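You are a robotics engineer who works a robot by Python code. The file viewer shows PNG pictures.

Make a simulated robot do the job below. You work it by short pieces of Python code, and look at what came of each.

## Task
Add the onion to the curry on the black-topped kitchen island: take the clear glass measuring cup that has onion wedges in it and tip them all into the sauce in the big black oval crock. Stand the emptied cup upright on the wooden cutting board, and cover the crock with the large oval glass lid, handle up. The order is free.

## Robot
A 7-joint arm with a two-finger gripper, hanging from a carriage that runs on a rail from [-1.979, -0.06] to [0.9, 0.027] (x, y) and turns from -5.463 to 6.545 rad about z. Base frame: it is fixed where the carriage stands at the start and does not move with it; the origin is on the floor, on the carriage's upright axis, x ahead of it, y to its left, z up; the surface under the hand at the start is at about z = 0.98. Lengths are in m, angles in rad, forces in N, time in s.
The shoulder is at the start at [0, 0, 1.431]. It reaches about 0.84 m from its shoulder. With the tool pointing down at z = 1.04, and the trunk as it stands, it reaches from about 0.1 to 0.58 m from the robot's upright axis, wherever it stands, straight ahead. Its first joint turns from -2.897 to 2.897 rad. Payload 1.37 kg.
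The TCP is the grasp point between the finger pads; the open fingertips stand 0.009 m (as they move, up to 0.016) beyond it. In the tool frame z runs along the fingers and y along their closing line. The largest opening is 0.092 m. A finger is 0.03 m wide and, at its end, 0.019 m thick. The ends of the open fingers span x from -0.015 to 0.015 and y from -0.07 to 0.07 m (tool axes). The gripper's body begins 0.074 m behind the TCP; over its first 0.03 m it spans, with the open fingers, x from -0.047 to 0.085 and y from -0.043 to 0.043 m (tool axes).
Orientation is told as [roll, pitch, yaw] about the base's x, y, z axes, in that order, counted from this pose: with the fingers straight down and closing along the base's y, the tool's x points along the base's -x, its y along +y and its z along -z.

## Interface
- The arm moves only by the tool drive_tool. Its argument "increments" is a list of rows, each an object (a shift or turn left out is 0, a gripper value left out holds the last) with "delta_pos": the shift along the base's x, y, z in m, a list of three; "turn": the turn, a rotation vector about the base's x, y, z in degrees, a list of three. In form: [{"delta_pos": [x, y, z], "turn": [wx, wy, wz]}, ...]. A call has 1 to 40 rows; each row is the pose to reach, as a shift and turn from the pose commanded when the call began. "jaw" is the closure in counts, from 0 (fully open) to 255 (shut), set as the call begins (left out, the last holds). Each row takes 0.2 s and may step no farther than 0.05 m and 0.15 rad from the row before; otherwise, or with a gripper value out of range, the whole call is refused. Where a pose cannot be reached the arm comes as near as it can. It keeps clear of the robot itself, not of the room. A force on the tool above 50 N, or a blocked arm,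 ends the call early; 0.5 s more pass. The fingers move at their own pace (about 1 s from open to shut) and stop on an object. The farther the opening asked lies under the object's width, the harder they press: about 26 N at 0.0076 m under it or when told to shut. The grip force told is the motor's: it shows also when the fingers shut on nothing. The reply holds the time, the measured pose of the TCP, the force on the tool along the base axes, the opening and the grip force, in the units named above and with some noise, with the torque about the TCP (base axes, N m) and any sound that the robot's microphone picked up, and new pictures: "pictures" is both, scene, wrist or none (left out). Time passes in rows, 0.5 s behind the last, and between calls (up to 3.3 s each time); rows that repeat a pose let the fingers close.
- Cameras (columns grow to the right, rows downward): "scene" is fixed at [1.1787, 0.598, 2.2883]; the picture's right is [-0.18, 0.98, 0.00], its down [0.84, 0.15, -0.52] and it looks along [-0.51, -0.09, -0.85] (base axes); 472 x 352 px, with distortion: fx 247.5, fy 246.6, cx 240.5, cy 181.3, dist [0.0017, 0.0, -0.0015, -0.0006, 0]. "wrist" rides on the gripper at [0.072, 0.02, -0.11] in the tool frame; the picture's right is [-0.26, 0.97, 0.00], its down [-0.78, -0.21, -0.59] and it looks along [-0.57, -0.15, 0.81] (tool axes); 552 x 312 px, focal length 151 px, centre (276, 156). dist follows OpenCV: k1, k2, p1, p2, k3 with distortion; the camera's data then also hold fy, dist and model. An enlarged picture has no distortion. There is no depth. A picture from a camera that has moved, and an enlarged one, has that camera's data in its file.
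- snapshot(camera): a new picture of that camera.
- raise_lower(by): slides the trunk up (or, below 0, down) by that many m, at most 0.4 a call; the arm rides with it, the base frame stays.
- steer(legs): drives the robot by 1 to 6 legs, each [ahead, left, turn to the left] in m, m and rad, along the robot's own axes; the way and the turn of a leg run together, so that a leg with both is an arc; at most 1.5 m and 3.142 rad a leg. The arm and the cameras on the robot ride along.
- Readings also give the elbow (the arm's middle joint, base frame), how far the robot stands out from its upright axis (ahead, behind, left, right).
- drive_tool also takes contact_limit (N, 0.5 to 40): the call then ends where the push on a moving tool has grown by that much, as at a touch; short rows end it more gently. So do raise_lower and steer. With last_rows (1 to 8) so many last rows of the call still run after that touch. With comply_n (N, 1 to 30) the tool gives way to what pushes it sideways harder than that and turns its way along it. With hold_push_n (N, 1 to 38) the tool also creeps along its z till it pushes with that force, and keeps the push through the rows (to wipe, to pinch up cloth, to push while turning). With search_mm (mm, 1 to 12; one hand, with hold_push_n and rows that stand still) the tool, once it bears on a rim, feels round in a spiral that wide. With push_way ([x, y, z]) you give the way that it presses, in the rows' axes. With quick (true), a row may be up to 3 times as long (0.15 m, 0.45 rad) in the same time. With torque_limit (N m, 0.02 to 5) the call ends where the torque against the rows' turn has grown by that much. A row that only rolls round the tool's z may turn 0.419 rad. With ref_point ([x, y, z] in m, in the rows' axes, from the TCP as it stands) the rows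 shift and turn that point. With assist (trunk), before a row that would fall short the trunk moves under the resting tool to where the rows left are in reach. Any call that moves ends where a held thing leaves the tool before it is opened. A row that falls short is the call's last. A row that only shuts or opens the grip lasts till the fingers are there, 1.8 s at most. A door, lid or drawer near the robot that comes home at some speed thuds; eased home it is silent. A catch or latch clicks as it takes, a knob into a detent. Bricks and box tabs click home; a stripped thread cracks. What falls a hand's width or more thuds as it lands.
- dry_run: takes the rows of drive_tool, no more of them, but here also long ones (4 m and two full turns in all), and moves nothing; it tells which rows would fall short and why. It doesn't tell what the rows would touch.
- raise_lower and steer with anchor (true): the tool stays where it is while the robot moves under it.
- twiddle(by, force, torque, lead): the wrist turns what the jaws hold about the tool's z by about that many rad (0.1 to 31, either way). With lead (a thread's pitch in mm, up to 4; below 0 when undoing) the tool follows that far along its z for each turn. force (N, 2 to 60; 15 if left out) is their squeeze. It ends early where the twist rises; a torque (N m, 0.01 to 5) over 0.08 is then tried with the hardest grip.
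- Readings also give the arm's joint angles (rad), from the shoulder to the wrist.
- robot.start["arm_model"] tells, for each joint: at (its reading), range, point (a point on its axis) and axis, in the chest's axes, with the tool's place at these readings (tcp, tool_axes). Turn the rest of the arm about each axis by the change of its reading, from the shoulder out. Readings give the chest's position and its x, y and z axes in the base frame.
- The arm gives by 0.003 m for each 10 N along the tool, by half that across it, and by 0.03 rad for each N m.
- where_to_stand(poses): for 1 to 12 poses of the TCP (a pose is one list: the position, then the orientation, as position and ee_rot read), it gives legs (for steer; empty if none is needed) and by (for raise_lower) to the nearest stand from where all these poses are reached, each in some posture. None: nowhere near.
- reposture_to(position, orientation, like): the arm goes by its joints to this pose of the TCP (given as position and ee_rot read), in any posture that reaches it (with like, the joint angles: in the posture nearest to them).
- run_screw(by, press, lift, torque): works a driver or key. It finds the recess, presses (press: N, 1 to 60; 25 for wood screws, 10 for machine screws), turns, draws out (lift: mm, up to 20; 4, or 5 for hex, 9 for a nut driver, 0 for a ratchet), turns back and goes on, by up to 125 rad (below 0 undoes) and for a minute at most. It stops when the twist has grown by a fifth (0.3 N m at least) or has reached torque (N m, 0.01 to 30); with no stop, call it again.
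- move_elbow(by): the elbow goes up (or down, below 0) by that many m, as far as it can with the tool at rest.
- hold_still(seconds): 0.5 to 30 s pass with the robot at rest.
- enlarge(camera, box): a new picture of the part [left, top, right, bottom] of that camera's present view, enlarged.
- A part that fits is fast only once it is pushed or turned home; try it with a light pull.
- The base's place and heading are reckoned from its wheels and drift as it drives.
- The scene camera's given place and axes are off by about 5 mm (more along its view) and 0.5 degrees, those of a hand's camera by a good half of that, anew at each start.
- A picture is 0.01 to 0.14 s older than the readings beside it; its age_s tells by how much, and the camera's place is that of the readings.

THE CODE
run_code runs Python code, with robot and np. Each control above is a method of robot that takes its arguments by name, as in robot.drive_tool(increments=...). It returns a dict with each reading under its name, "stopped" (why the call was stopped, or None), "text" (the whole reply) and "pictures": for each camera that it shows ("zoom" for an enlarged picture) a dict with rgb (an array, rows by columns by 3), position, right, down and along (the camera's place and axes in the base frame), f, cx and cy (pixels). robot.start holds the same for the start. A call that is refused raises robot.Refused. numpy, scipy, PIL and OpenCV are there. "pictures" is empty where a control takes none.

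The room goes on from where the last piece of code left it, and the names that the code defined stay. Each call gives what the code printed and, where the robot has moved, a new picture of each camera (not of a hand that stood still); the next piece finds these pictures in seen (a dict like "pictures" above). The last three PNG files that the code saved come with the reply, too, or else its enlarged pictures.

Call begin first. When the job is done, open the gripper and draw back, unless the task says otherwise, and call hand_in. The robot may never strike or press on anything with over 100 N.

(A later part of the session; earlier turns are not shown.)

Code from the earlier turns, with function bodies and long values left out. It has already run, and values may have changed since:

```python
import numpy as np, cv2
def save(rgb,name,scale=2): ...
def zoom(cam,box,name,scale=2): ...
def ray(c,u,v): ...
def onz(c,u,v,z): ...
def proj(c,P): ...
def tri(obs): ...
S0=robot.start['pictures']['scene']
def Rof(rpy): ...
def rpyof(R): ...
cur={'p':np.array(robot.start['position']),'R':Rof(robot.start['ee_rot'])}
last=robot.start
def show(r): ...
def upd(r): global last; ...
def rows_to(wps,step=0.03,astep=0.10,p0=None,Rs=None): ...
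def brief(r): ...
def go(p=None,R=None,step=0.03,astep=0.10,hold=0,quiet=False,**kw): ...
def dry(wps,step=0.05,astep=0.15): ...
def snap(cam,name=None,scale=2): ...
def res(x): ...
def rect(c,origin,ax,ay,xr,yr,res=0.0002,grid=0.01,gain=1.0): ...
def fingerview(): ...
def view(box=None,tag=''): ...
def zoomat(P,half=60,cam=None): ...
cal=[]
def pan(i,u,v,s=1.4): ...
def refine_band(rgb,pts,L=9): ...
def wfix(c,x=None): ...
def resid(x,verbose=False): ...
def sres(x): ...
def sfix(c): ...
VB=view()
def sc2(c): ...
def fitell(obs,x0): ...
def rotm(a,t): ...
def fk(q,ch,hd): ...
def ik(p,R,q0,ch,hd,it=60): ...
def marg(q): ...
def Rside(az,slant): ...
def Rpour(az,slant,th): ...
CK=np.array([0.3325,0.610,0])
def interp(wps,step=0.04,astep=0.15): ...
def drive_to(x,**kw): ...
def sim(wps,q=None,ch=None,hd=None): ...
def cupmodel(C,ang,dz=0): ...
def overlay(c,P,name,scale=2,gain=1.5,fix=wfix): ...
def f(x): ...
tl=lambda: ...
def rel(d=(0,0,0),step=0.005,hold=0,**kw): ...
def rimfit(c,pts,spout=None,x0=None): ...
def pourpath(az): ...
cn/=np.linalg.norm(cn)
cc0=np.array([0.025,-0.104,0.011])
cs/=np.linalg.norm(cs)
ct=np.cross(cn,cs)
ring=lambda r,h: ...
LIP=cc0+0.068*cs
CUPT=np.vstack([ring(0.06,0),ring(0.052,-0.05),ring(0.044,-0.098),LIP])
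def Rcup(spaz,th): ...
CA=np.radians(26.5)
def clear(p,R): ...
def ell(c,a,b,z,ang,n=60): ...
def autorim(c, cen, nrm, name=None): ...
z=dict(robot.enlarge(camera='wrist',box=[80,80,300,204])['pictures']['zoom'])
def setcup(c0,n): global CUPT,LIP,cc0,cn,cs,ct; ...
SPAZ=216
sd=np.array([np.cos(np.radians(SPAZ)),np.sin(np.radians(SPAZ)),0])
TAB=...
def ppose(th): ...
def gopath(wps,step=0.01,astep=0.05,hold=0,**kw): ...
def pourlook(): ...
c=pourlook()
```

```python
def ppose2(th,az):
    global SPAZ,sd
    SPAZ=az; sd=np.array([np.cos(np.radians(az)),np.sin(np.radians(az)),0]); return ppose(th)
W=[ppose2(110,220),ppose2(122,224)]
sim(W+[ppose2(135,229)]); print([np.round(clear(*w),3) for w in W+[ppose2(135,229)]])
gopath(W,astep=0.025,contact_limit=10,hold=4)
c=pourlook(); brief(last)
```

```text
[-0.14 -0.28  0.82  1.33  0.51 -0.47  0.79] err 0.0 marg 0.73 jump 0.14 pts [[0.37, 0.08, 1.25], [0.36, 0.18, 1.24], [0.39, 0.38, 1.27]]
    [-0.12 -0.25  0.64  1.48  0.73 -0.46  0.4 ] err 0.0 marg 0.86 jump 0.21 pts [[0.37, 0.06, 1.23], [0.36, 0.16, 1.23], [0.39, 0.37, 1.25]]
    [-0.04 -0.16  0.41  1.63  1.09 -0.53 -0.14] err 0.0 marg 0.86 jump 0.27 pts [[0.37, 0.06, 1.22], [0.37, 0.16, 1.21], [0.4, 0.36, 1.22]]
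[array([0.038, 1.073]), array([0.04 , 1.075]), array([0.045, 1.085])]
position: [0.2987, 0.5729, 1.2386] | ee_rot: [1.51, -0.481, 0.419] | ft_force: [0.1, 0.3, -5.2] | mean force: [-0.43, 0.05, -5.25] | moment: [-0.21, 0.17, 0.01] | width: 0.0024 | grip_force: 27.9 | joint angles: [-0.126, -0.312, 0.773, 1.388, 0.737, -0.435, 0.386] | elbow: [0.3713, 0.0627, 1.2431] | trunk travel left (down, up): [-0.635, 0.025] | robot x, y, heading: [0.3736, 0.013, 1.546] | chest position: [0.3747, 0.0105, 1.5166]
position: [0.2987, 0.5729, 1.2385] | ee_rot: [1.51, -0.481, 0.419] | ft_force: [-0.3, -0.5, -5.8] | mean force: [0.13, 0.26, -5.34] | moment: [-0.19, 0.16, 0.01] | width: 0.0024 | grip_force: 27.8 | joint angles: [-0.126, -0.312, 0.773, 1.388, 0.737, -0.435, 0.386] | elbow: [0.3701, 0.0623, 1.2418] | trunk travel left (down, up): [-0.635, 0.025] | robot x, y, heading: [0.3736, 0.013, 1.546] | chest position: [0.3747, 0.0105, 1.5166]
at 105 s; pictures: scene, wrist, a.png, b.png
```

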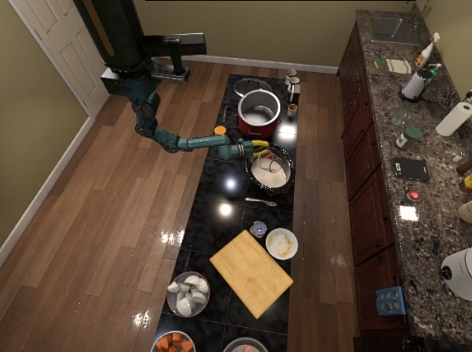

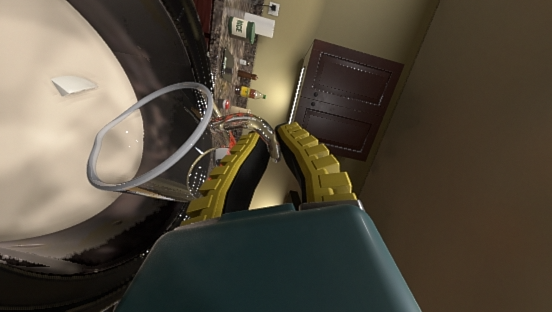

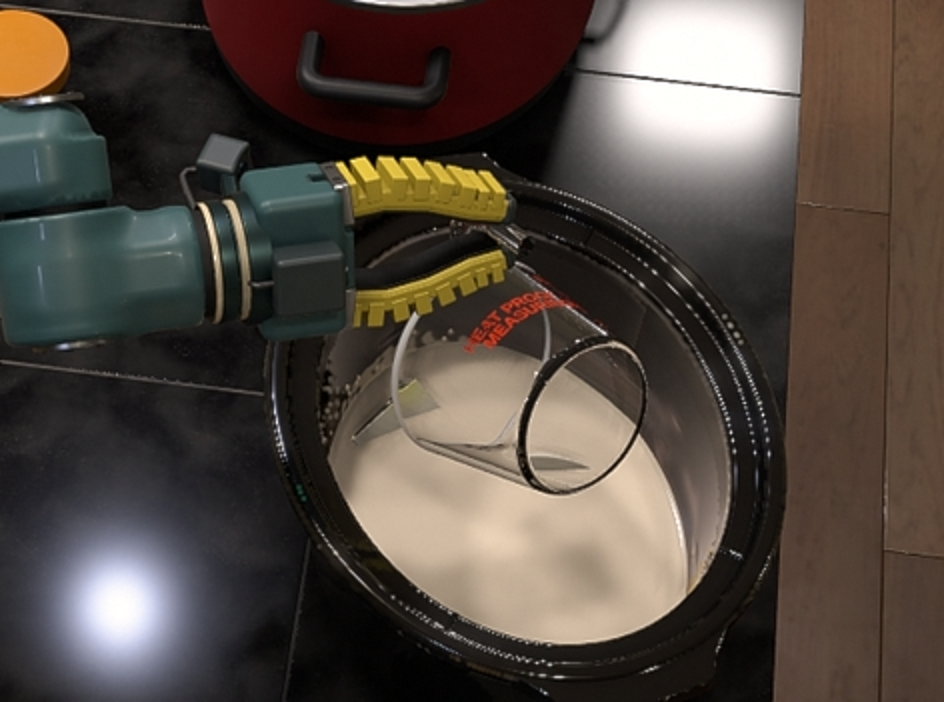

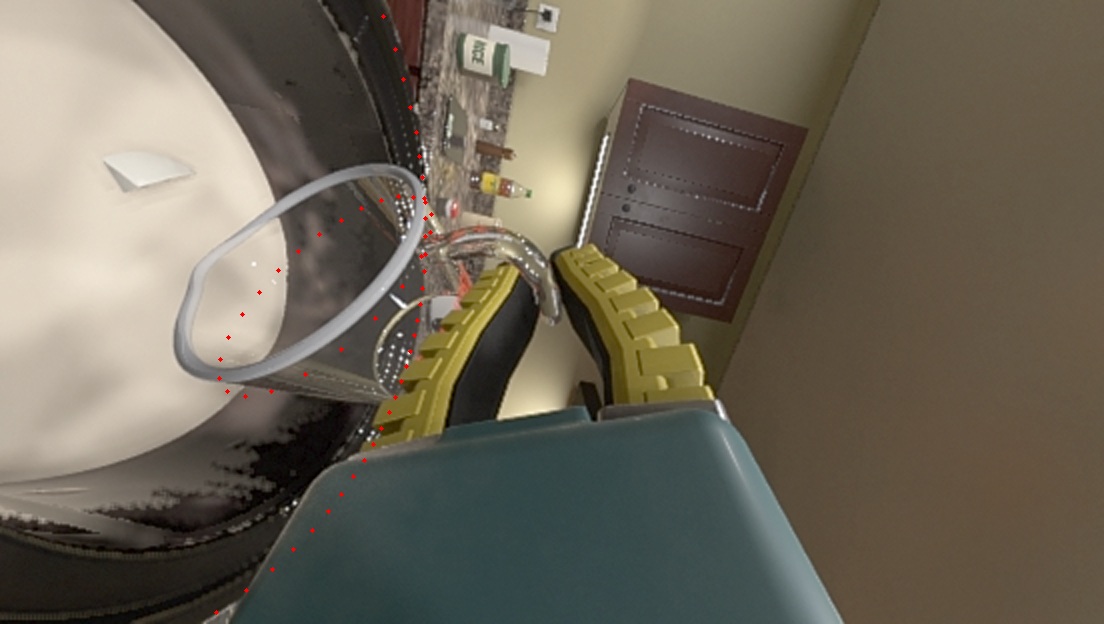

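```python
gopath([ppose2(105,220),ppose2(90,217),ppose2(75,216),ppose2(55,216)],astep=0.04,contact_limit=10)
pu,Ru=ppose2(0,216)
gopath([ppose2(30,216),(np.array([0.42,0.62,1.26]),Ru)],astep=0.04,contact_limit=10)
c=pourlook(); brief(last); cU=c
z=dict(robot.enlarge(camera='wrist',box=[80,80,300,204])['pictures']['zoom']); z['tp']=c['tp']; z['tR']=c['tR']; save(z['rgb'],'c.png',2); zU=z
```

```text
position: [0.3949, 0.6515, 1.2738] | ee_rot: [1.122, 0.623, 0.244] | ft_force: [0.1, -0.7, -5.3] | moment: [0.14, -0.22, 0.0] | width: 0.0032 | grip_force: 28.2 | joint angles: [0.148, 0.131, 0.939, 0.876, 0.789, -0.997, 1.461] | elbow: [0.407, 0.18, 1.3192] | trunk travel left (down, up): [-0.635, 0.025] | robot x, y, heading: [0.3736, 0.013, 1.546] | chest position: [0.3747, 0.0105, 1.5166]
position: [0.421, 0.6189, 1.2581] | ee_rot: [-0.383, 1.263, -1.096] | ft_force: [-1.1, 0.0, -5.2] | moment: [0.27, -0.41, -0.04] | width: 0.0044 | grip_force: 27.9 | joint angles: [0.354, 0.349, 0.857, 0.586, 1.213, -1.339, 1.998] | elbow: [0.4532, 0.2073, 1.3488] | trunk travel left (down, up): [-0.635, 0.025] | robot x, y, heading: [0.3736, 0.013, 1.546] | chest position: [0.3747, 0.0105, 1.5165]
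position: [0.421, 0.6192, 1.2583] | ee_rot: [-0.38, 1.263, -1.091] | ft_force: [0.8, 0.0, -5.3] | mean force: [-0.09, 0.14, -5.12] | moment: [0.24, -0.4, -0.05] | width: 0.0044 | grip_force: 28.6 | joint angles: [0.354, 0.349, 0.857, 0.586, 1.213, -1.339, 1.998] | elbow: [0.4532, 0.2073, 1.3488] | trunk travel left (down, up): [-0.635, 0.025] | robot x, y, heading: [0.3736, 0.013, 1.546] | chest position: [0.3747, 0.0105, 1.5166]
at 118 s; pictures: scene, wrist, a.png, b.png, c.png
```

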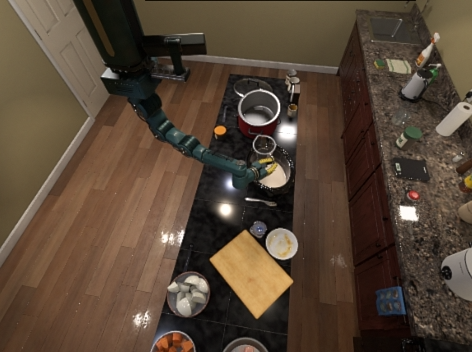

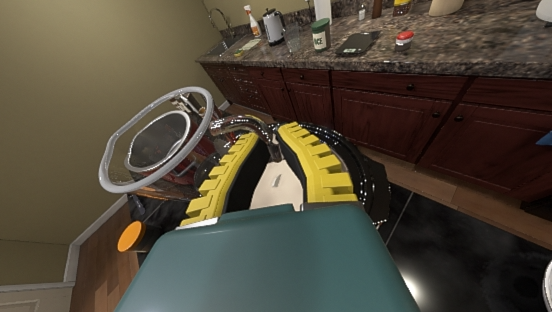

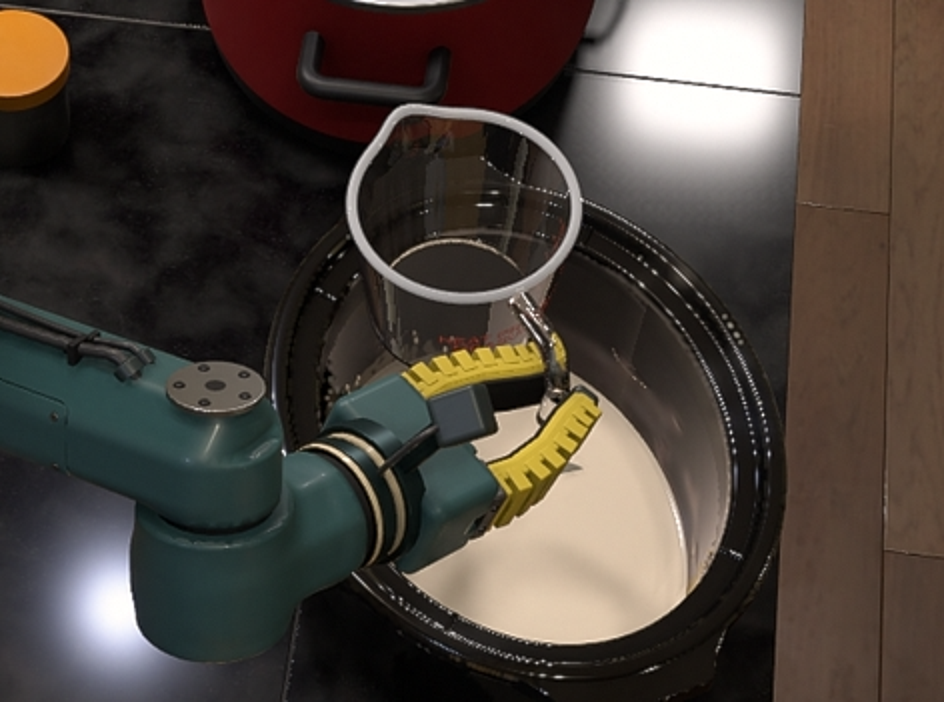

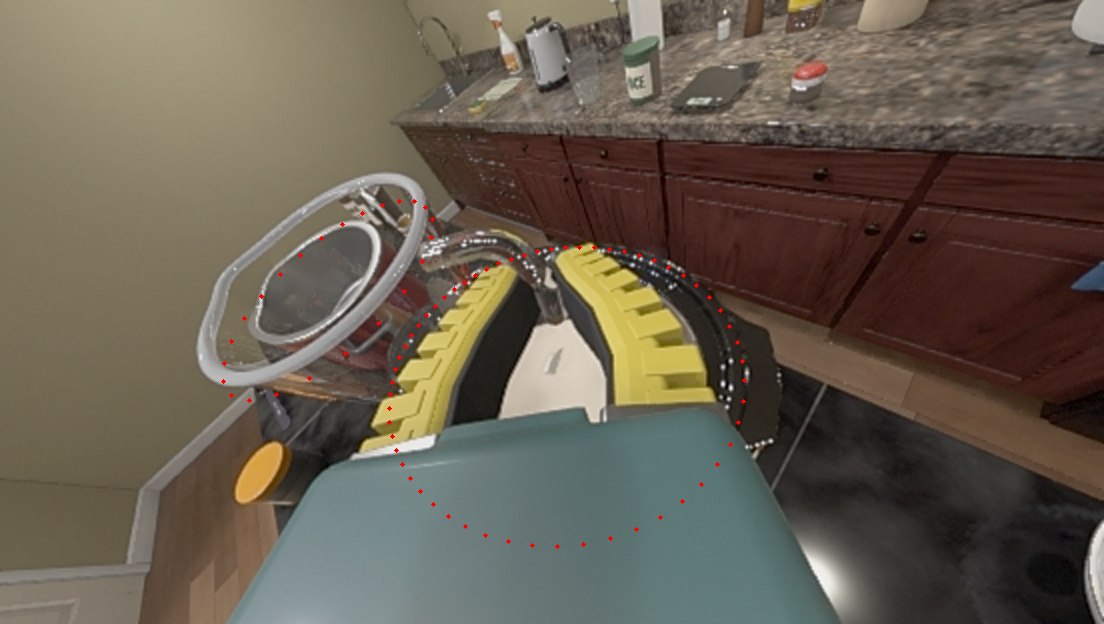

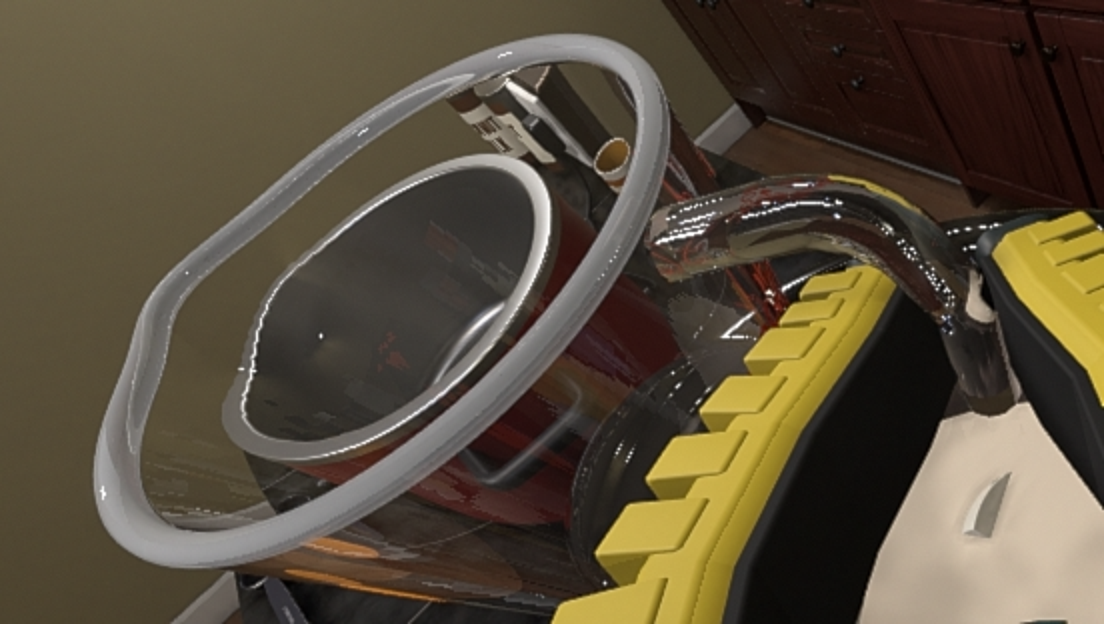

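```python
cen,n=rimfit(zU,[(360,130),(450,80),(540,50),(600,50),(645,90),(652,160),(615,255),(545,345),(450,425),(350,495),(260,538),(290,183)],x0=list(cur['p']+cur['R']@cc0)+[0,0])
setcup(zU['tR'].T@(cen-zU['tp']),zU['tR'].T@n)
BD=np.array([0.86,0.555,0.996])
for az,xr in [(165,0.5),(175,0.55),(185,0.6),(200,0.72),(160,0.45)]:
    R=Rcup(az,0); p=BD+[0,0,0.098]-R@cc0
    print(az,xr,p.round(3),R[:,2].round(2),'wrist',(p-0.223*R[:,2]).round(3))
    dx=np.array([xr-0.374,0,0]); ch=np.array(last['chest position'])+dx
    sim([(p+[0,0,0.15],R),(p,R),(p-0.07*R[:,2],R)],ch=ch)
```

```text
centre [0.3387 0.5649 1.3022] normal [0.09  0.002 0.996] rms 2.28 tool: [ 0.0387 -0.0997  0.015 ] [ 0.937 -0.05  -0.345]
165 0.5 [0.957 0.525 1.058] [ 0.    0.94 -0.35] wrist [0.956 0.316 1.135]
    [ 0.9   0.67  0.4   0.59  1.09 -1.01  1.97] err 0.0 marg 0.55 jump 0.13 pts [[0.7, 0.16, 1.35], [0.78, 0.22, 1.32], [0.96, 0.32, 1.28]]
    [ 0.93  1.05 -0.26  0.43  1.4  -0.83  1.46] err 0.053 marg 0.19 jump 0.42 pts [[0.72, 0.17, 1.35], [0.78, 0.21, 1.29], [0.93, 0.29, 1.16]]
    [ 1.04  1.02 -0.25  0.46  1.36 -0.98  1.44] err 0.053 marg 0.19 jump 0.08 pts [[0.73, 0.14, 1.35], [0.8, 0.18, 1.28], [0.95, 0.25, 1.16]]
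175 0.55 [0.961 0.543 1.058] [-0.16  0.93 -0.35] wrist [0.996 0.336 1.135]
    [ 0.87  0.7   0.35  0.59  1.14 -1.13  1.89] err 0.0 marg 0.56 jump 0.13 pts [[0.75, 0.17, 1.35], [0.82, 0.23, 1.32], [1.0, 0.34, 1.28]]
    [ 0.87  0.8  -0.14  0.73  1.23 -0.99  1.65] err 0.047 marg 0.32 jump 0.25 pts [[0.74, 0.16, 1.31], [0.8, 0.21, 1.26], [0.96, 0.31, 1.17]]
    [ 1.    0.97 -0.2   0.51  1.31 -1.11  1.47] err 0.047 marg 0.25 jump 0.21 pts [[0.77, 0.15, 1.34], [0.84, 0.19, 1.28], [1.0, 0.27, 1.17]]
185 0.6 [0.962 0.56  1.058] [-0.32  0.88 -0.35] wrist [1.032 0.363 1.135]
    [ 0.82  0.76  0.29  0.58  1.17 -1.24  1.83] err 0.0 marg 0.55 jump 0.14 pts [[0.8, 0.18, 1.36], [0.87, 0.25, 1.33], [1.03, 0.36, 1.28]]
    [ 0.82  0.93 -0.21  0.59  1.26 -1.09  1.52] err 0.06 marg 0.22 jump 0.27 pts [[0.79, 0.18, 1.33], [0.85, 0.23, 1.27], [1.0, 0.34, 1.17]]
    [ 0.94  0.95 -0.21  0.59  1.26 -1.23  1.48] err 0.059 marg 0.24 jump 0.07 pts [[0.81, 0.16, 1.33], [0.88, 0.2, 1.28], [1.04, 0.29, 1.17]]
200 0.72 [0.957 0.586 1.058] [-0.53  0.77 -0.35] wrist [1.076 0.414 1.135]
    [ 0.65  0.57  0.51  0.61  1.18 -1.35  1.84] err 0.0 marg 0.58 jump 0.11 pts [[0.87, 0.2, 1.34], [0.93, 0.27, 1.32], [1.08, 0.41, 1.28]]
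    [ 0.66  0.9  -0.19  0.6   1.26 -1.2   1.47] err 0.044 marg 0.26 jump 0.32 pts [[0.88, 0.2, 1.32], [0.93, 0.27, 1.26], [1.06, 0.39, 1.16]]
    [ 0.78  0.84 -0.16  0.7   1.24 -1.35  1.5 ] err 0.044 marg 0.26 jump 0.1 pts [[0.89, 0.18, 1.31], [0.96, 0.24, 1.26], [1.1, 0.35, 1.17]]
160 0.45 [0.954 0.517 1.058] [ 0.09  0.93 -0.35] wrist [0.935 0.308 1.135]
    [ 0.95  0.92  0.12  0.53  1.13 -0.93  1.9 ] err 0.0 marg 0.49 jump 0.22 pts [[0.68, 0.17, 1.37], [0.76, 0.22, 1.34], [0.93, 0.31, 1.28]]
    [ 0.95  0.86 -0.15  0.66  1.22 -0.78  1.72] err 0.066 marg 0.29 jump 0.26 pts [[0.66, 0.15, 1.32], [0.73, 0.2, 1.27], [0.89, 0.28, 1.17]]
    [ 1.06  0.97 -0.24  0.58  1.31 -0.93  1.56] err 0.066 marg 0.21 jump 0.11 pts [[0.68, 0.13, 1.34], [0.75, 0.17, 1.28], [0.91, 0.24, 1.17]]
at 118 s; pictures: none, as the robot has not moved
```

```python
RB=Rcup(180,0); PB=BD+[0,0,0.098]-RB@cc0
r=go([0.47,0.55,1.255],Rcup(205,0),step=0.012,astep=0.03)
r=drive_to(0.62)
q=sim([(PB+[0,0,0.18],RB)])
sim([(PB,RB),(PB-0.08*RB[:,2],RB)],q,np.array(last['chest position'])-[0,0,0.11])
dry([(PB+[0,0,0.18],RB)])
```

```text
position: [0.471, 0.551, 1.257] | ee_rot: [-0.153, 1.214, -1.046] | ft_force: [-0.3, 0.0, -5.4] | moment: [0.17, -0.43, -0.01] | width: 0.0044 | grip_force: 27.8 | joint angles: [0.456, -0.112, 1.176, 0.857, 1.091, -1.34, 2.107] | elbow: [0.4392, 0.1327, 1.3179] | trunk travel left (down, up): [-0.635, 0.025] | robot x, y, heading: [0.3736, 0.013, 1.546] | chest position: [0.3747, 0.0106, 1.5166]
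position: [0.7126, 0.5582, 1.2572] | ee_rot: [-0.154, 1.215, -1.046] | ft_force: [-0.9, 0.4, -4.4] | moment: [0.17, -0.44, 0.0] | width: 0.0044 | grip_force: 27.8 | joint angles: [0.454, -0.112, 1.176, 0.857, 1.091, -1.34, 2.107] | elbow: [0.6818, 0.1396, 1.3158] | trunk travel left (down, up): [-0.635, 0.025] | robot x, y, heading: [0.62, 0.0165, 1.545] | chest position: [0.6188, 0.0187, 1.5152]
    [ 0.8   0.36  0.8   0.63  1.09 -1.2   2.02] err 0.0 marg 0.5 jump 0.1 pts [[0.77, 0.16, 1.34], [0.85, 0.23, 1.32], [1.01, 0.35, 1.31]]
    [ 0.8   0.46  0.54  0.62  1.16 -1.14  1.85] err 0.0 marg 0.59 jump 0.14 pts [[0.78, 0.17, 1.21], [0.85, 0.23, 1.18], [1.01, 0.35, 1.13]]
    [ 0.94  0.23  0.74  0.79  1.14 -1.32  1.94] err 0.0 marg 0.62 jump 0.13 pts [[0.77, 0.12, 1.19], [0.85, 0.18, 1.18], [1.03, 0.28, 1.16]]
every row is in reach
at 122 s; pictures: scene, wrist
```

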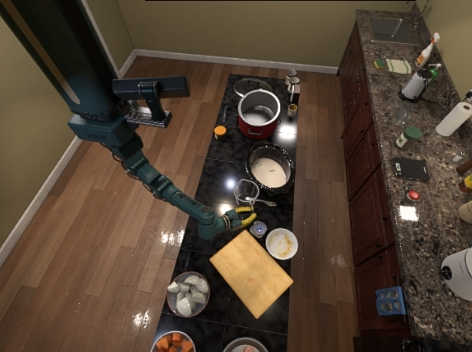

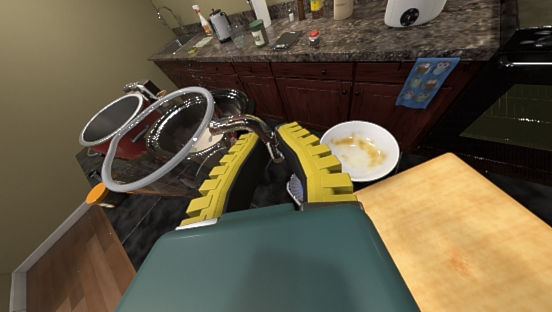

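```python
zb=zoom('scene',[155,265,235,325],'a.png')
print(onz(sfix(S0),188,294,1.03))
save(np.hstack([cv2.resize(VB['rgb'][135:205,255:335],None,fx=7,fy=7,interpolation=cv2.INTER_CUBIC),cv2.resize(cal[3][0]['rgb'][170:240,420:520],None,fx=7,fy=7,interpolation=cv2.INTER_CUBIC)]),'b.png',1)
BD=np.array([0.85,0.575,0.996]); PB=BD+[0,0,0.098]-RB@cc0
r=go(PB+[0,0,0.18],RB,step=0.012,astep=0.03)
```

```text
[1.06812197 0.32800941 1.03      ]
position: [0.9524, 0.5704, 1.2371] | ee_rot: [-0.136, 1.209, -1.462] | ft_force: [-0.2, -0.5, -5.3] | moment: [-0.05, -0.47, 0.0] | width: 0.0044 | grip_force: 28.1 | joint angles: [0.756, 0.387, 0.81, 0.562, 1.077, -1.154, 2.016] | elbow: [0.7703, 0.1742, 1.3464] | trunk travel left (down, up): [-0.635, 0.025] | robot x, y, heading: [0.6183, 0.0188, 1.543] | chest position: [0.6193, 0.0187, 1.5151]
at 126 s; pictures: scene, wrist, a.png, b.png
```

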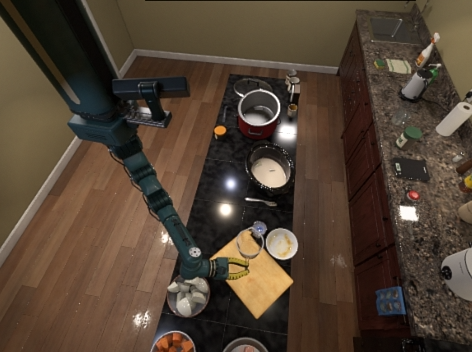

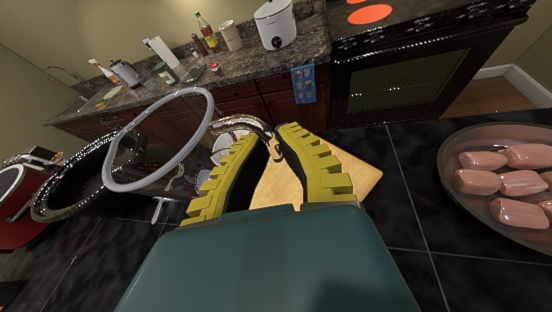

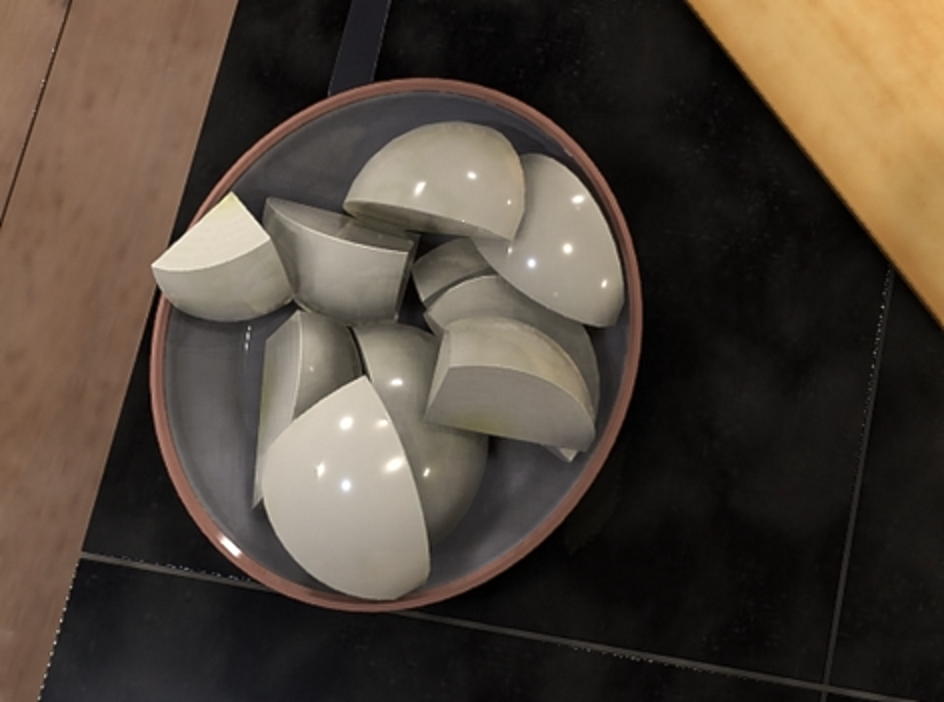

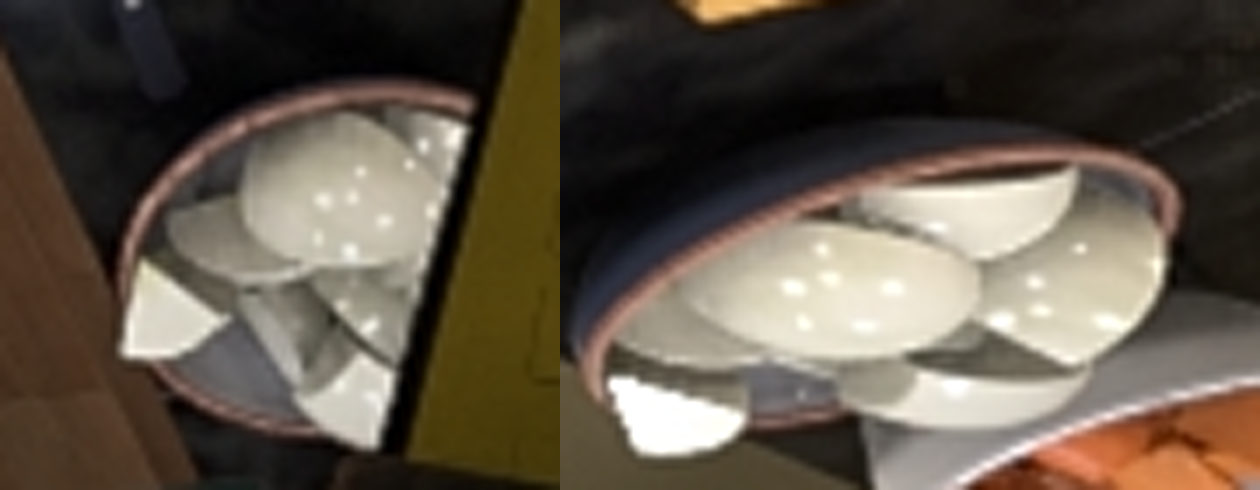

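```python
ZB=sfix(zb); V=wfix(VB); K3=wfix(cal[3][0])
print(tri([(ZB,152,267),(V,255+122/7-.43,135+356/7-.43),(K3,420+75/7-.43,170+455/7-.43)]))
print(tri([(ZB,435,195),(K3,420+280/7-.43,170+358/7-.43)]))
print(tri([(ZB,505,368),(K3,420+420/7-.43,170+428/7-.43)]))
r=upd(robot.raise_lower(by=-0.10)); brief(r)
c=view()
z=dict(robot.enlarge(camera='wrist',box=[80,80,300,204])['pictures']['zoom']); z['tp']=c['tp']; z['tR']=c['tR']; save(z['rgb'],'a.png',2); zU2=z
zs=robot.enlarge(camera='scene',box=[170,215,300,320])['pictures']['zoom']; overlay(zs,cur['p']+CUPT@cur['R'].T,'b.png',fix=sfix,gain=1)
```

```text
(array([1.06173592, 0.22573251, 1.03910861]), [0.002090517662847604, 0.0009802430241268264, 0.0015180223974036494])
(array([1.0152332 , 0.32485052, 1.05092005]), [0.009487396412530658, 0.009487396412530555])
(array([1.07155278, 0.35273373, 1.06438465]), [0.028988714817214378, 0.028988714817214316])
position: [0.9536, 0.5704, 1.1376] | ee_rot: [-0.146, 1.214, -1.473] | ft_force: [-0.2, -0.1, -4.7] | moment: [0.03, -0.48, -0.01] | width: 0.0044 | grip_force: 28.0 | joint angles: [0.757, 0.393, 0.796, 0.565, 1.086, -1.152, 2.009] | elbow: [0.7724, 0.172, 1.2514] | trunk travel left (down, up): [-0.535, 0.125] | robot x, y, heading: [0.6183, 0.0188, 1.543] | chest position: [0.6203, 0.0177, 1.4186]
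at 129 s; pictures: scene, wrist, a.png, b.png
```

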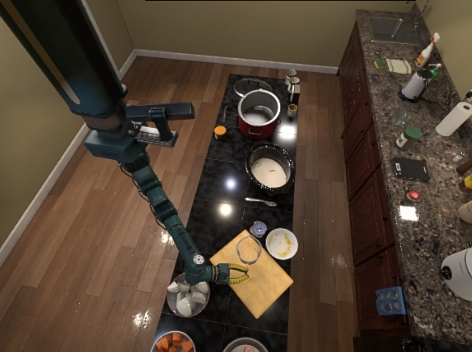

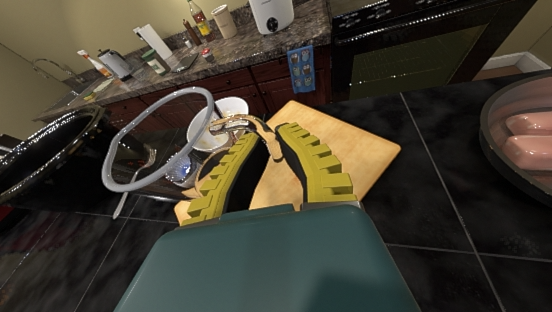

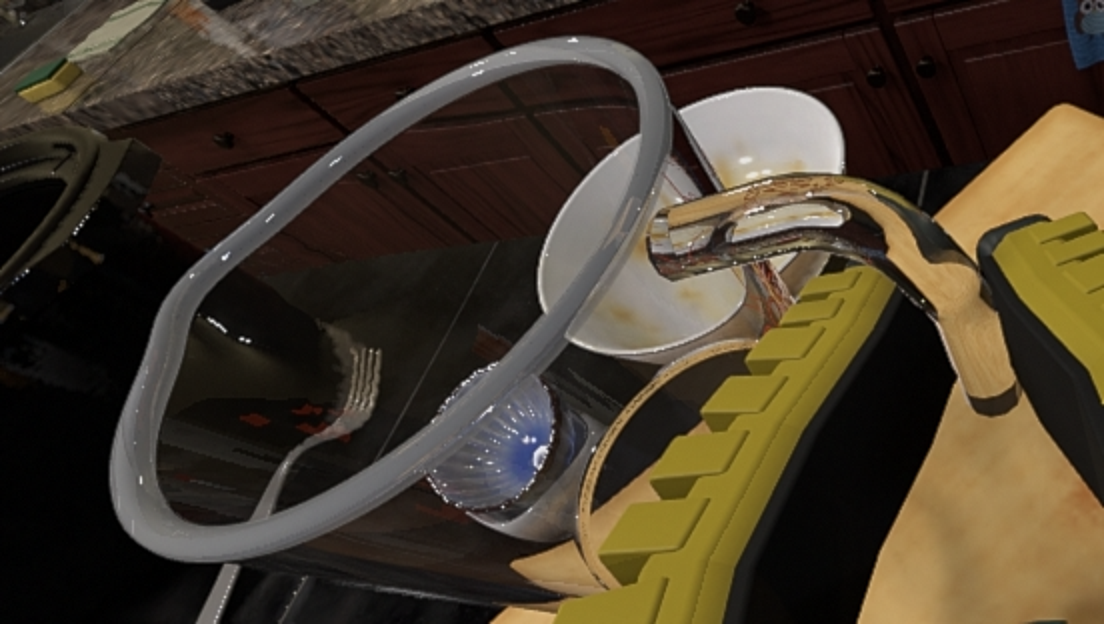

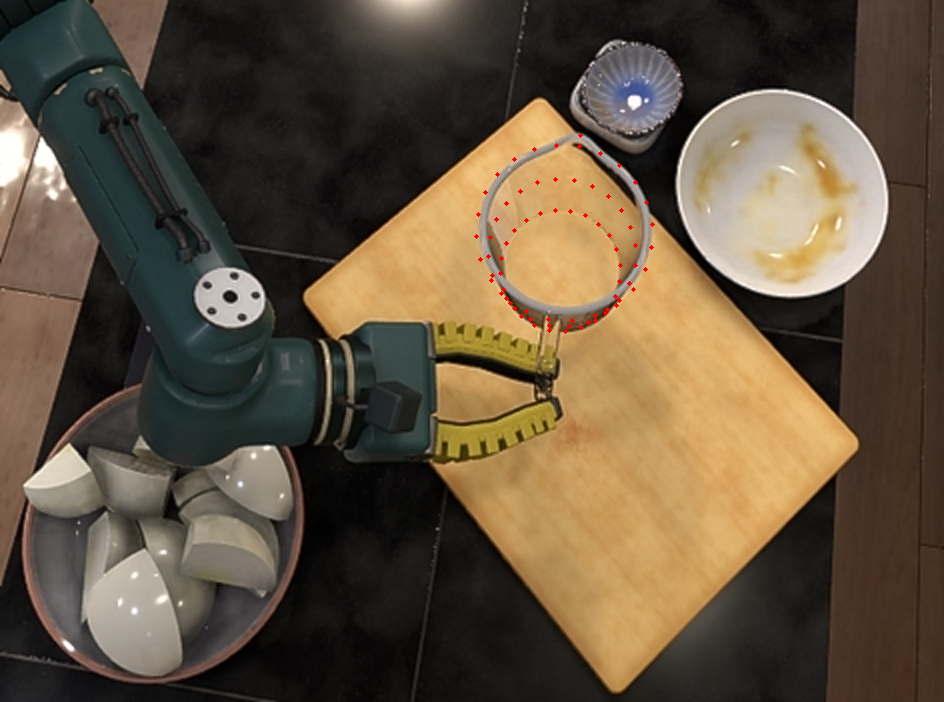

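```python
cen,n=rimfit(zU2,[(400,110),(480,68),(570,48),(620,58),(652,105),(652,165),(620,235),(560,330),(460,420),(360,488),(270,528),(335,163)],x0=list(cur['p']+cur['R']@cc0)+[0,0])
setcup(zU2['tR'].T@(cen-zU2['tp']),zU2['tR'].T@n)
RB=Rcup(178,0); PB=BD+[0,0,0.098]-RB@cc0; print(PB,RB[:,2])
r=go(PB+[0,0,0.02],RB,step=0.008,astep=0.02,contact_limit=4)
r=rel([0,0,-0.03],0.002,contact_limit=2.5)
r=upd(robot.hold_still(seconds=1)); brief(r)
```

```text
centre [0.8471 0.5782 1.1673] normal [-0.017 -0.023  1.   ] rms 1.96 tool: [ 0.0344 -0.1032  0.0218] [ 0.929 -0.073 -0.362]
[0.95606229 0.56774131 1.06243105] [-0.25172993  0.8975184  -0.36206735]
position: [0.9529, 0.5679, 1.0831] | ee_rot: [-0.197, 1.192, -1.51] | ft_force: [0.7, -0.2, -4.9] | moment: [-0.03, -0.5, 0.02] | width: 0.0044 | grip_force: 27.6 | joint angles: [0.77, 0.492, 0.614, 0.497, 1.138, -1.121, 1.88] | elbow: [0.7833, 0.1788, 1.2416] | trunk travel left (down, up): [-0.535, 0.125] | robot x, y, heading: [0.6183, 0.0188, 1.543] | chest position: [0.6204, 0.0178, 1.4186]
position: [0.9553, 0.5684, 1.0568] | ee_rot: [-0.205, 1.193, -1.516] | ft_force: [0.1, 0.0, -3.3] | moment: [0.06, -0.41, 0.01] | width: 0.0044 | grip_force: 27.7 | joint angles: [0.773, 0.569, 0.49, 0.464, 1.178, -1.091, 1.796] | elbow: [0.789, 0.1838, 1.2419] | trunk travel left (down, up): [-0.538, 0.122] | robot x, y, heading: [0.6183, 0.0188, 1.543] | chest position: [0.6204, 0.0179, 1.4186] | stopped in row 15: the force on the tool changed by as much as was asked; the commanded pose now lies on the row's line, as far along as the tool got
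position: [0.9553, 0.5683, 1.0568] | ee_rot: [-0.207, 1.193, -1.516] | ft_force: [0.6, 0.0, -2.9] | mean force: [-0.15, 0.3, -3.63] | moment: [0.05, -0.39, -0.01] | width: 0.0044 | grip_force: 28.0 | joint angles: [0.773, 0.571, 0.49, 0.464, 1.178, -1.091, 1.796] | elbow: [0.7898, 0.1842, 1.2419] | trunk travel left (down, up): [-0.538, 0.122] | robot x, y, heading: [0.6183, 0.0188, 1.543] | chest position: [0.6204, 0.0179, 1.4186]
at 137 s; pictures: scene, wrist
```

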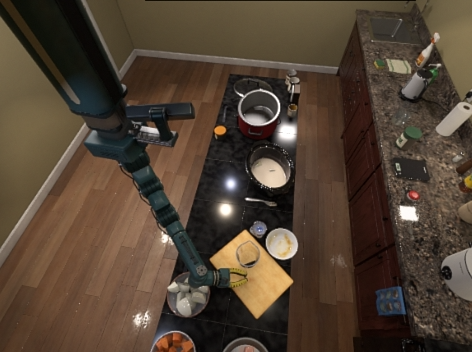

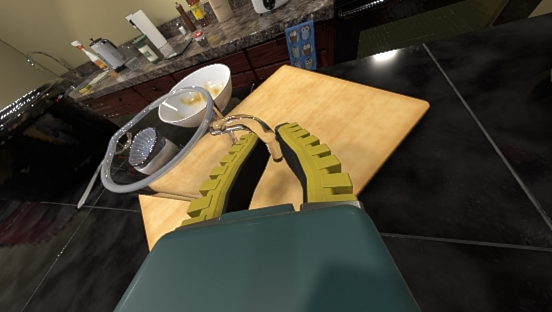

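```python
ax=np.cross([0,0,1],[np.cos(np.radians(178)),np.sin(np.radians(178)),0])
for k in range(3):
    r=upd(robot.drive_tool(increments=[{'delta_pos':[0,0,0.0003],'turn':[float(a) for a in ax*1.2]}]*5))
    print(r['position'],r['text'].split('mean force:')[1].split('\n')[0],r['moment'])
    if r['ft_force'][2]>-1.2: break
c=view()
z=dict(robot.enlarge(camera='wrist',box=[80,80,300,204])['pictures']['zoom']); z['tp']=c['tp']; z['tR']=c['tR']; save(z['rgb'],'a.png',2); zU3=z
zs=zoom('scene',[170,225,280,310],'b.png')
```

```text
[0.9552, 0.5685, 1.057]  [0.18, 0.58, -2.86] [-0.04, -0.22, -0.05]
[0.9534, 0.5693, 1.0587]  [0.3, 0.06, -2.49] [-0.01, -0.15, -0.05]
[0.9545, 0.5682, 1.0578]  [0.35, 0.39, -1.54] [0.02, -0.05, -0.04]
at 140 s; pictures: scene, wrist, a.png, b.png
```

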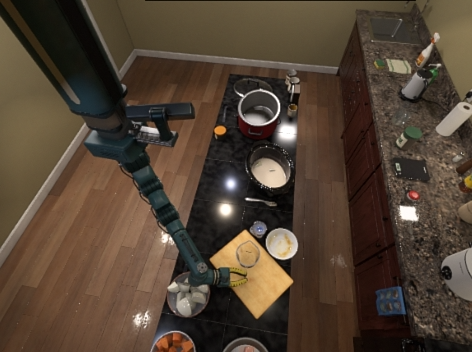

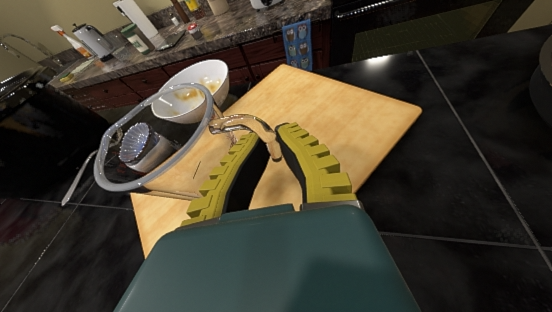

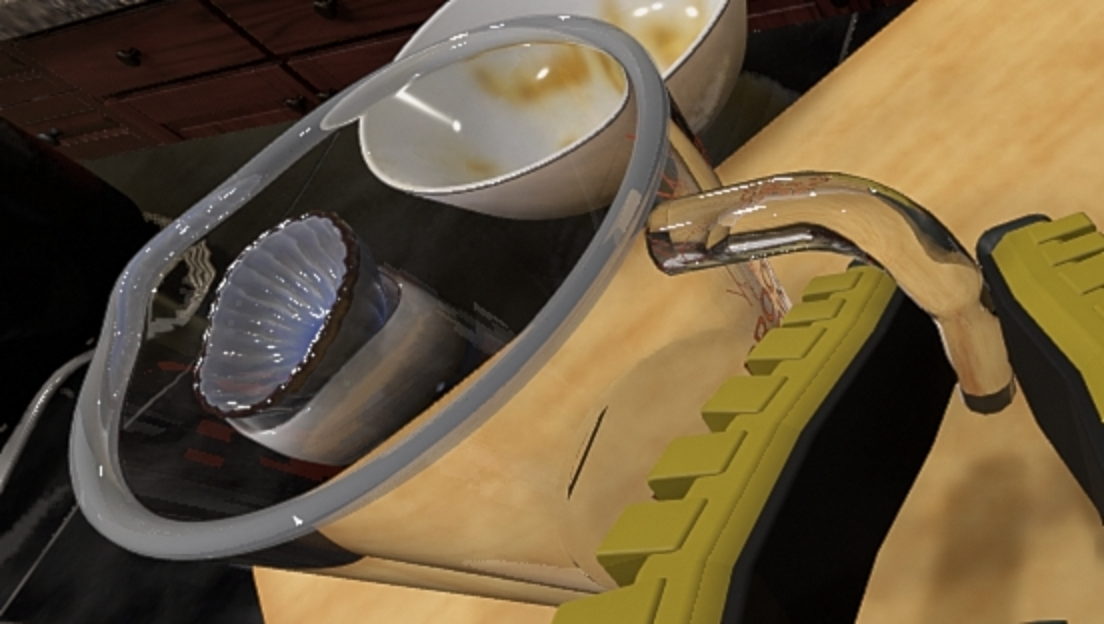

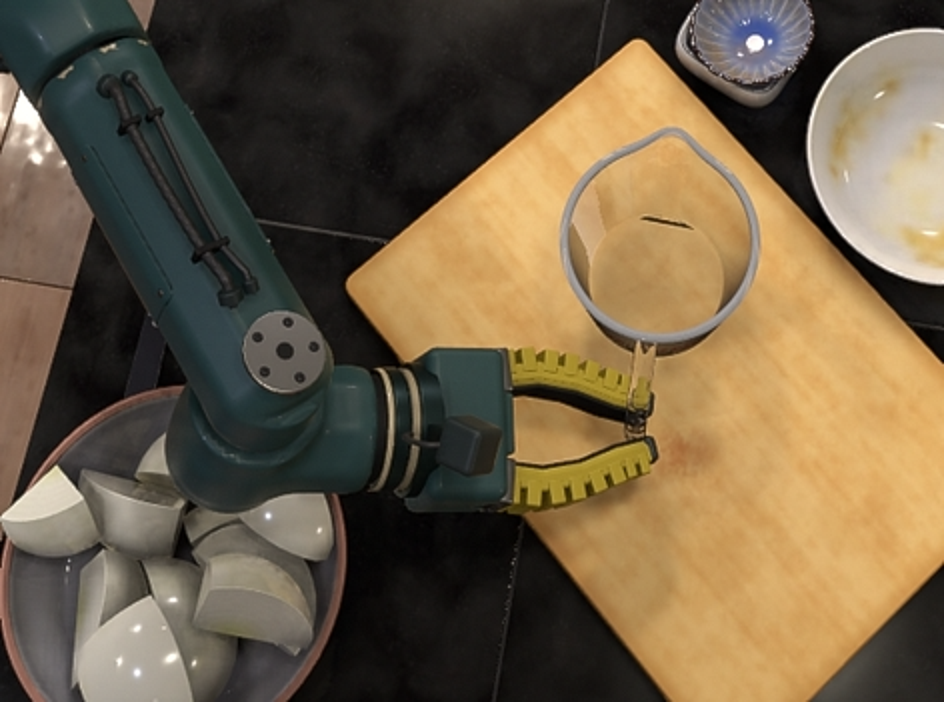

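```python
r=upd(robot.drive_tool(increments=[{'delta_pos':[0,0,-0.0005]}]*6,jaw=190)); brief(r)
zt=cur['R'][:,2].copy(); zt[2]=-0.2; zt/=np.linalg.norm(zt)
r=rel(-0.035*zt,0.004,contact_limit=3)
c=view(); save(c['rgb'],'a.png',2)
zs=zoom('scene',[170,225,280,310],'b.png')
```

```text
position: [0.9549, 0.5689, 1.0567] | ee_rot: [-0.022, 1.18, -1.348] | ft_force: [0.0, 0.3, 0.7] | mean force: [0.0, -0.09, 0.04] | moment: [0.01, 0.0, -0.01] | width: 0.0241 | grip_force: 2.8 | joint angles: [0.761, 0.513, 0.545, 0.496, 1.133, -1.07, 1.785] | elbow: [0.7843, 0.1812, 1.2364] | trunk travel left (down, up): [-0.538, 0.122] | robot x, y, heading: [0.6183, 0.0188, 1.543] | chest position: [0.6205, 0.018, 1.4186]
position: [0.9623, 0.5346, 1.064] | ee_rot: [-0.022, 1.18, -1.349] | ft_force: [-0.2, 0.4, 0.4] | moment: [0.01, -0.01, 0.02] | width: 0.0241 | grip_force: 3.8 | joint angles: [0.817, 0.365, 0.684, 0.567, 1.117, -1.147, 1.824] | elbow: [0.7739, 0.158, 1.2254] | trunk travel left (down, up): [-0.538, 0.122] | robot x, y, heading: [0.6182, 0.0188, 1.543] | chest position: [0.6204, 0.018, 1.4186]
at 145 s; pictures: scene, wrist, a.png, b.png
```

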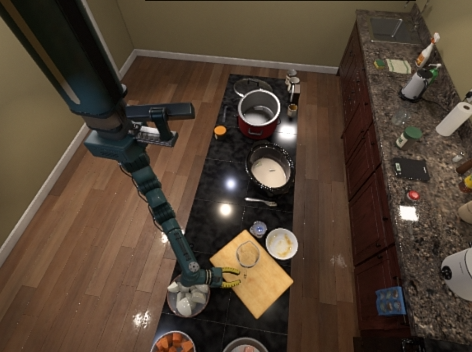

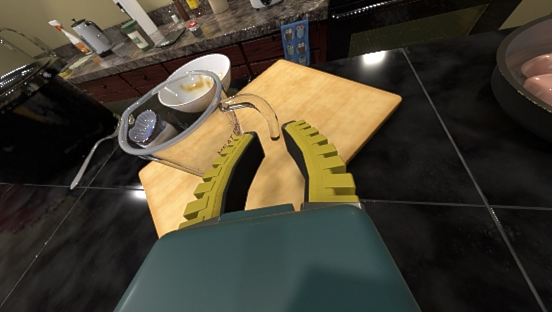

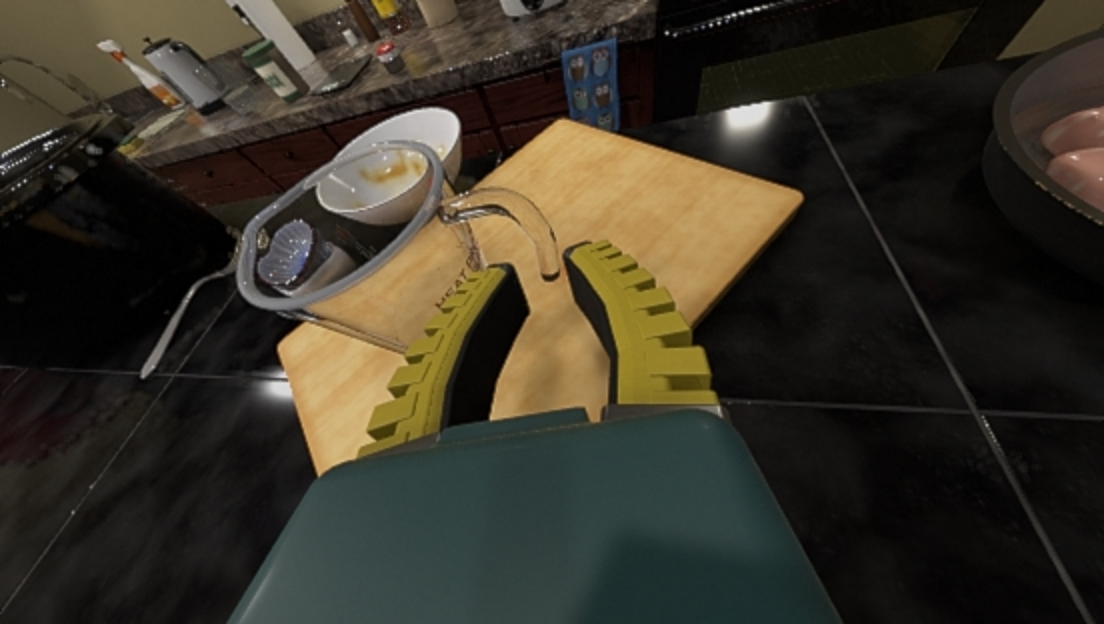

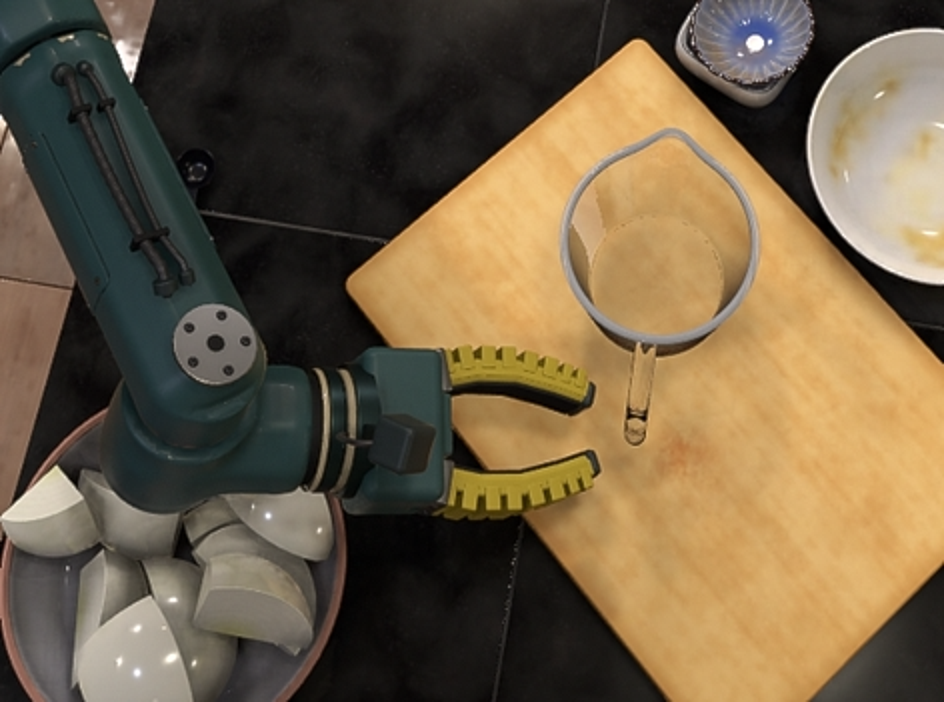

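```python
r=rel([0.008,-0.03,0.03],0.01)
r=rel([0,-0.02,0.09],0.02)
r=upd(robot.raise_lower(by=0.115)); brief(r)
T=(np.array([0.70,0.47,1.27]),Rof([0,0,np.radians(60)]))
sim([T]); dry([T])
```

```text
position: [0.9695, 0.5049, 1.0943] | ee_rot: [-0.022, 1.179, -1.345] | ft_force: [0.4, 0.4, 0.2] | moment: [-0.02, 0.0, 0.02] | width: 0.0241 | grip_force: 3.0 | joint angles: [0.871, 0.237, 0.833, 0.651, 1.094, -1.241, 1.897] | elbow: [0.7665, 0.1394, 1.2223] | trunk travel left (down, up): [-0.538, 0.122] | robot x, y, heading: [0.6183, 0.0188, 1.543] | chest position: [0.6205, 0.018, 1.4186]
position: [0.9691, 0.4842, 1.1839] | ee_rot: [-0.023, 1.179, -1.347] | ft_force: [-1.3, -0.1, 0.0] | moment: [0.04, 0.04, -0.03] | width: 0.0241 | grip_force: 3.0 | joint angles: [0.897, 0.122, 1.068, 0.773, 1.047, -1.382, 2.103] | elbow: [0.7595, 0.1269, 1.2365] | trunk travel left (down, up): [-0.538, 0.122] | robot x, y, heading: [0.6182, 0.0188, 1.543] | chest position: [0.6204, 0.018, 1.4186]
position: [0.9701, 0.4852, 1.2988] | ee_rot: [-0.023, 1.179, -1.347] | ft_force: [-0.2, 0.5, 0.1] | moment: [-0.01, -0.03, 0.03] | width: 0.0241 | grip_force: 2.8 | joint angles: [0.899, 0.122, 1.073, 0.764, 1.051, -1.381, 2.1] | elbow: [0.76, 0.1243, 1.353] | trunk travel left (down, up): [-0.653, 0.007] | robot x, y, heading: [0.6183, 0.0188, 1.543] | chest position: [0.6201, 0.0183, 1.5328]
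    [ 0.02  0.12  1.36  0.54  0.   -2.01  0.48] err 0.005 marg 0.0 jump 0.11 pts [[0.63, 0.2, 1.4], [0.63, 0.29, 1.41], [0.7, 0.47, 1.49]]
every row is in reach
at 150 s; pictures: scene, wrist
```

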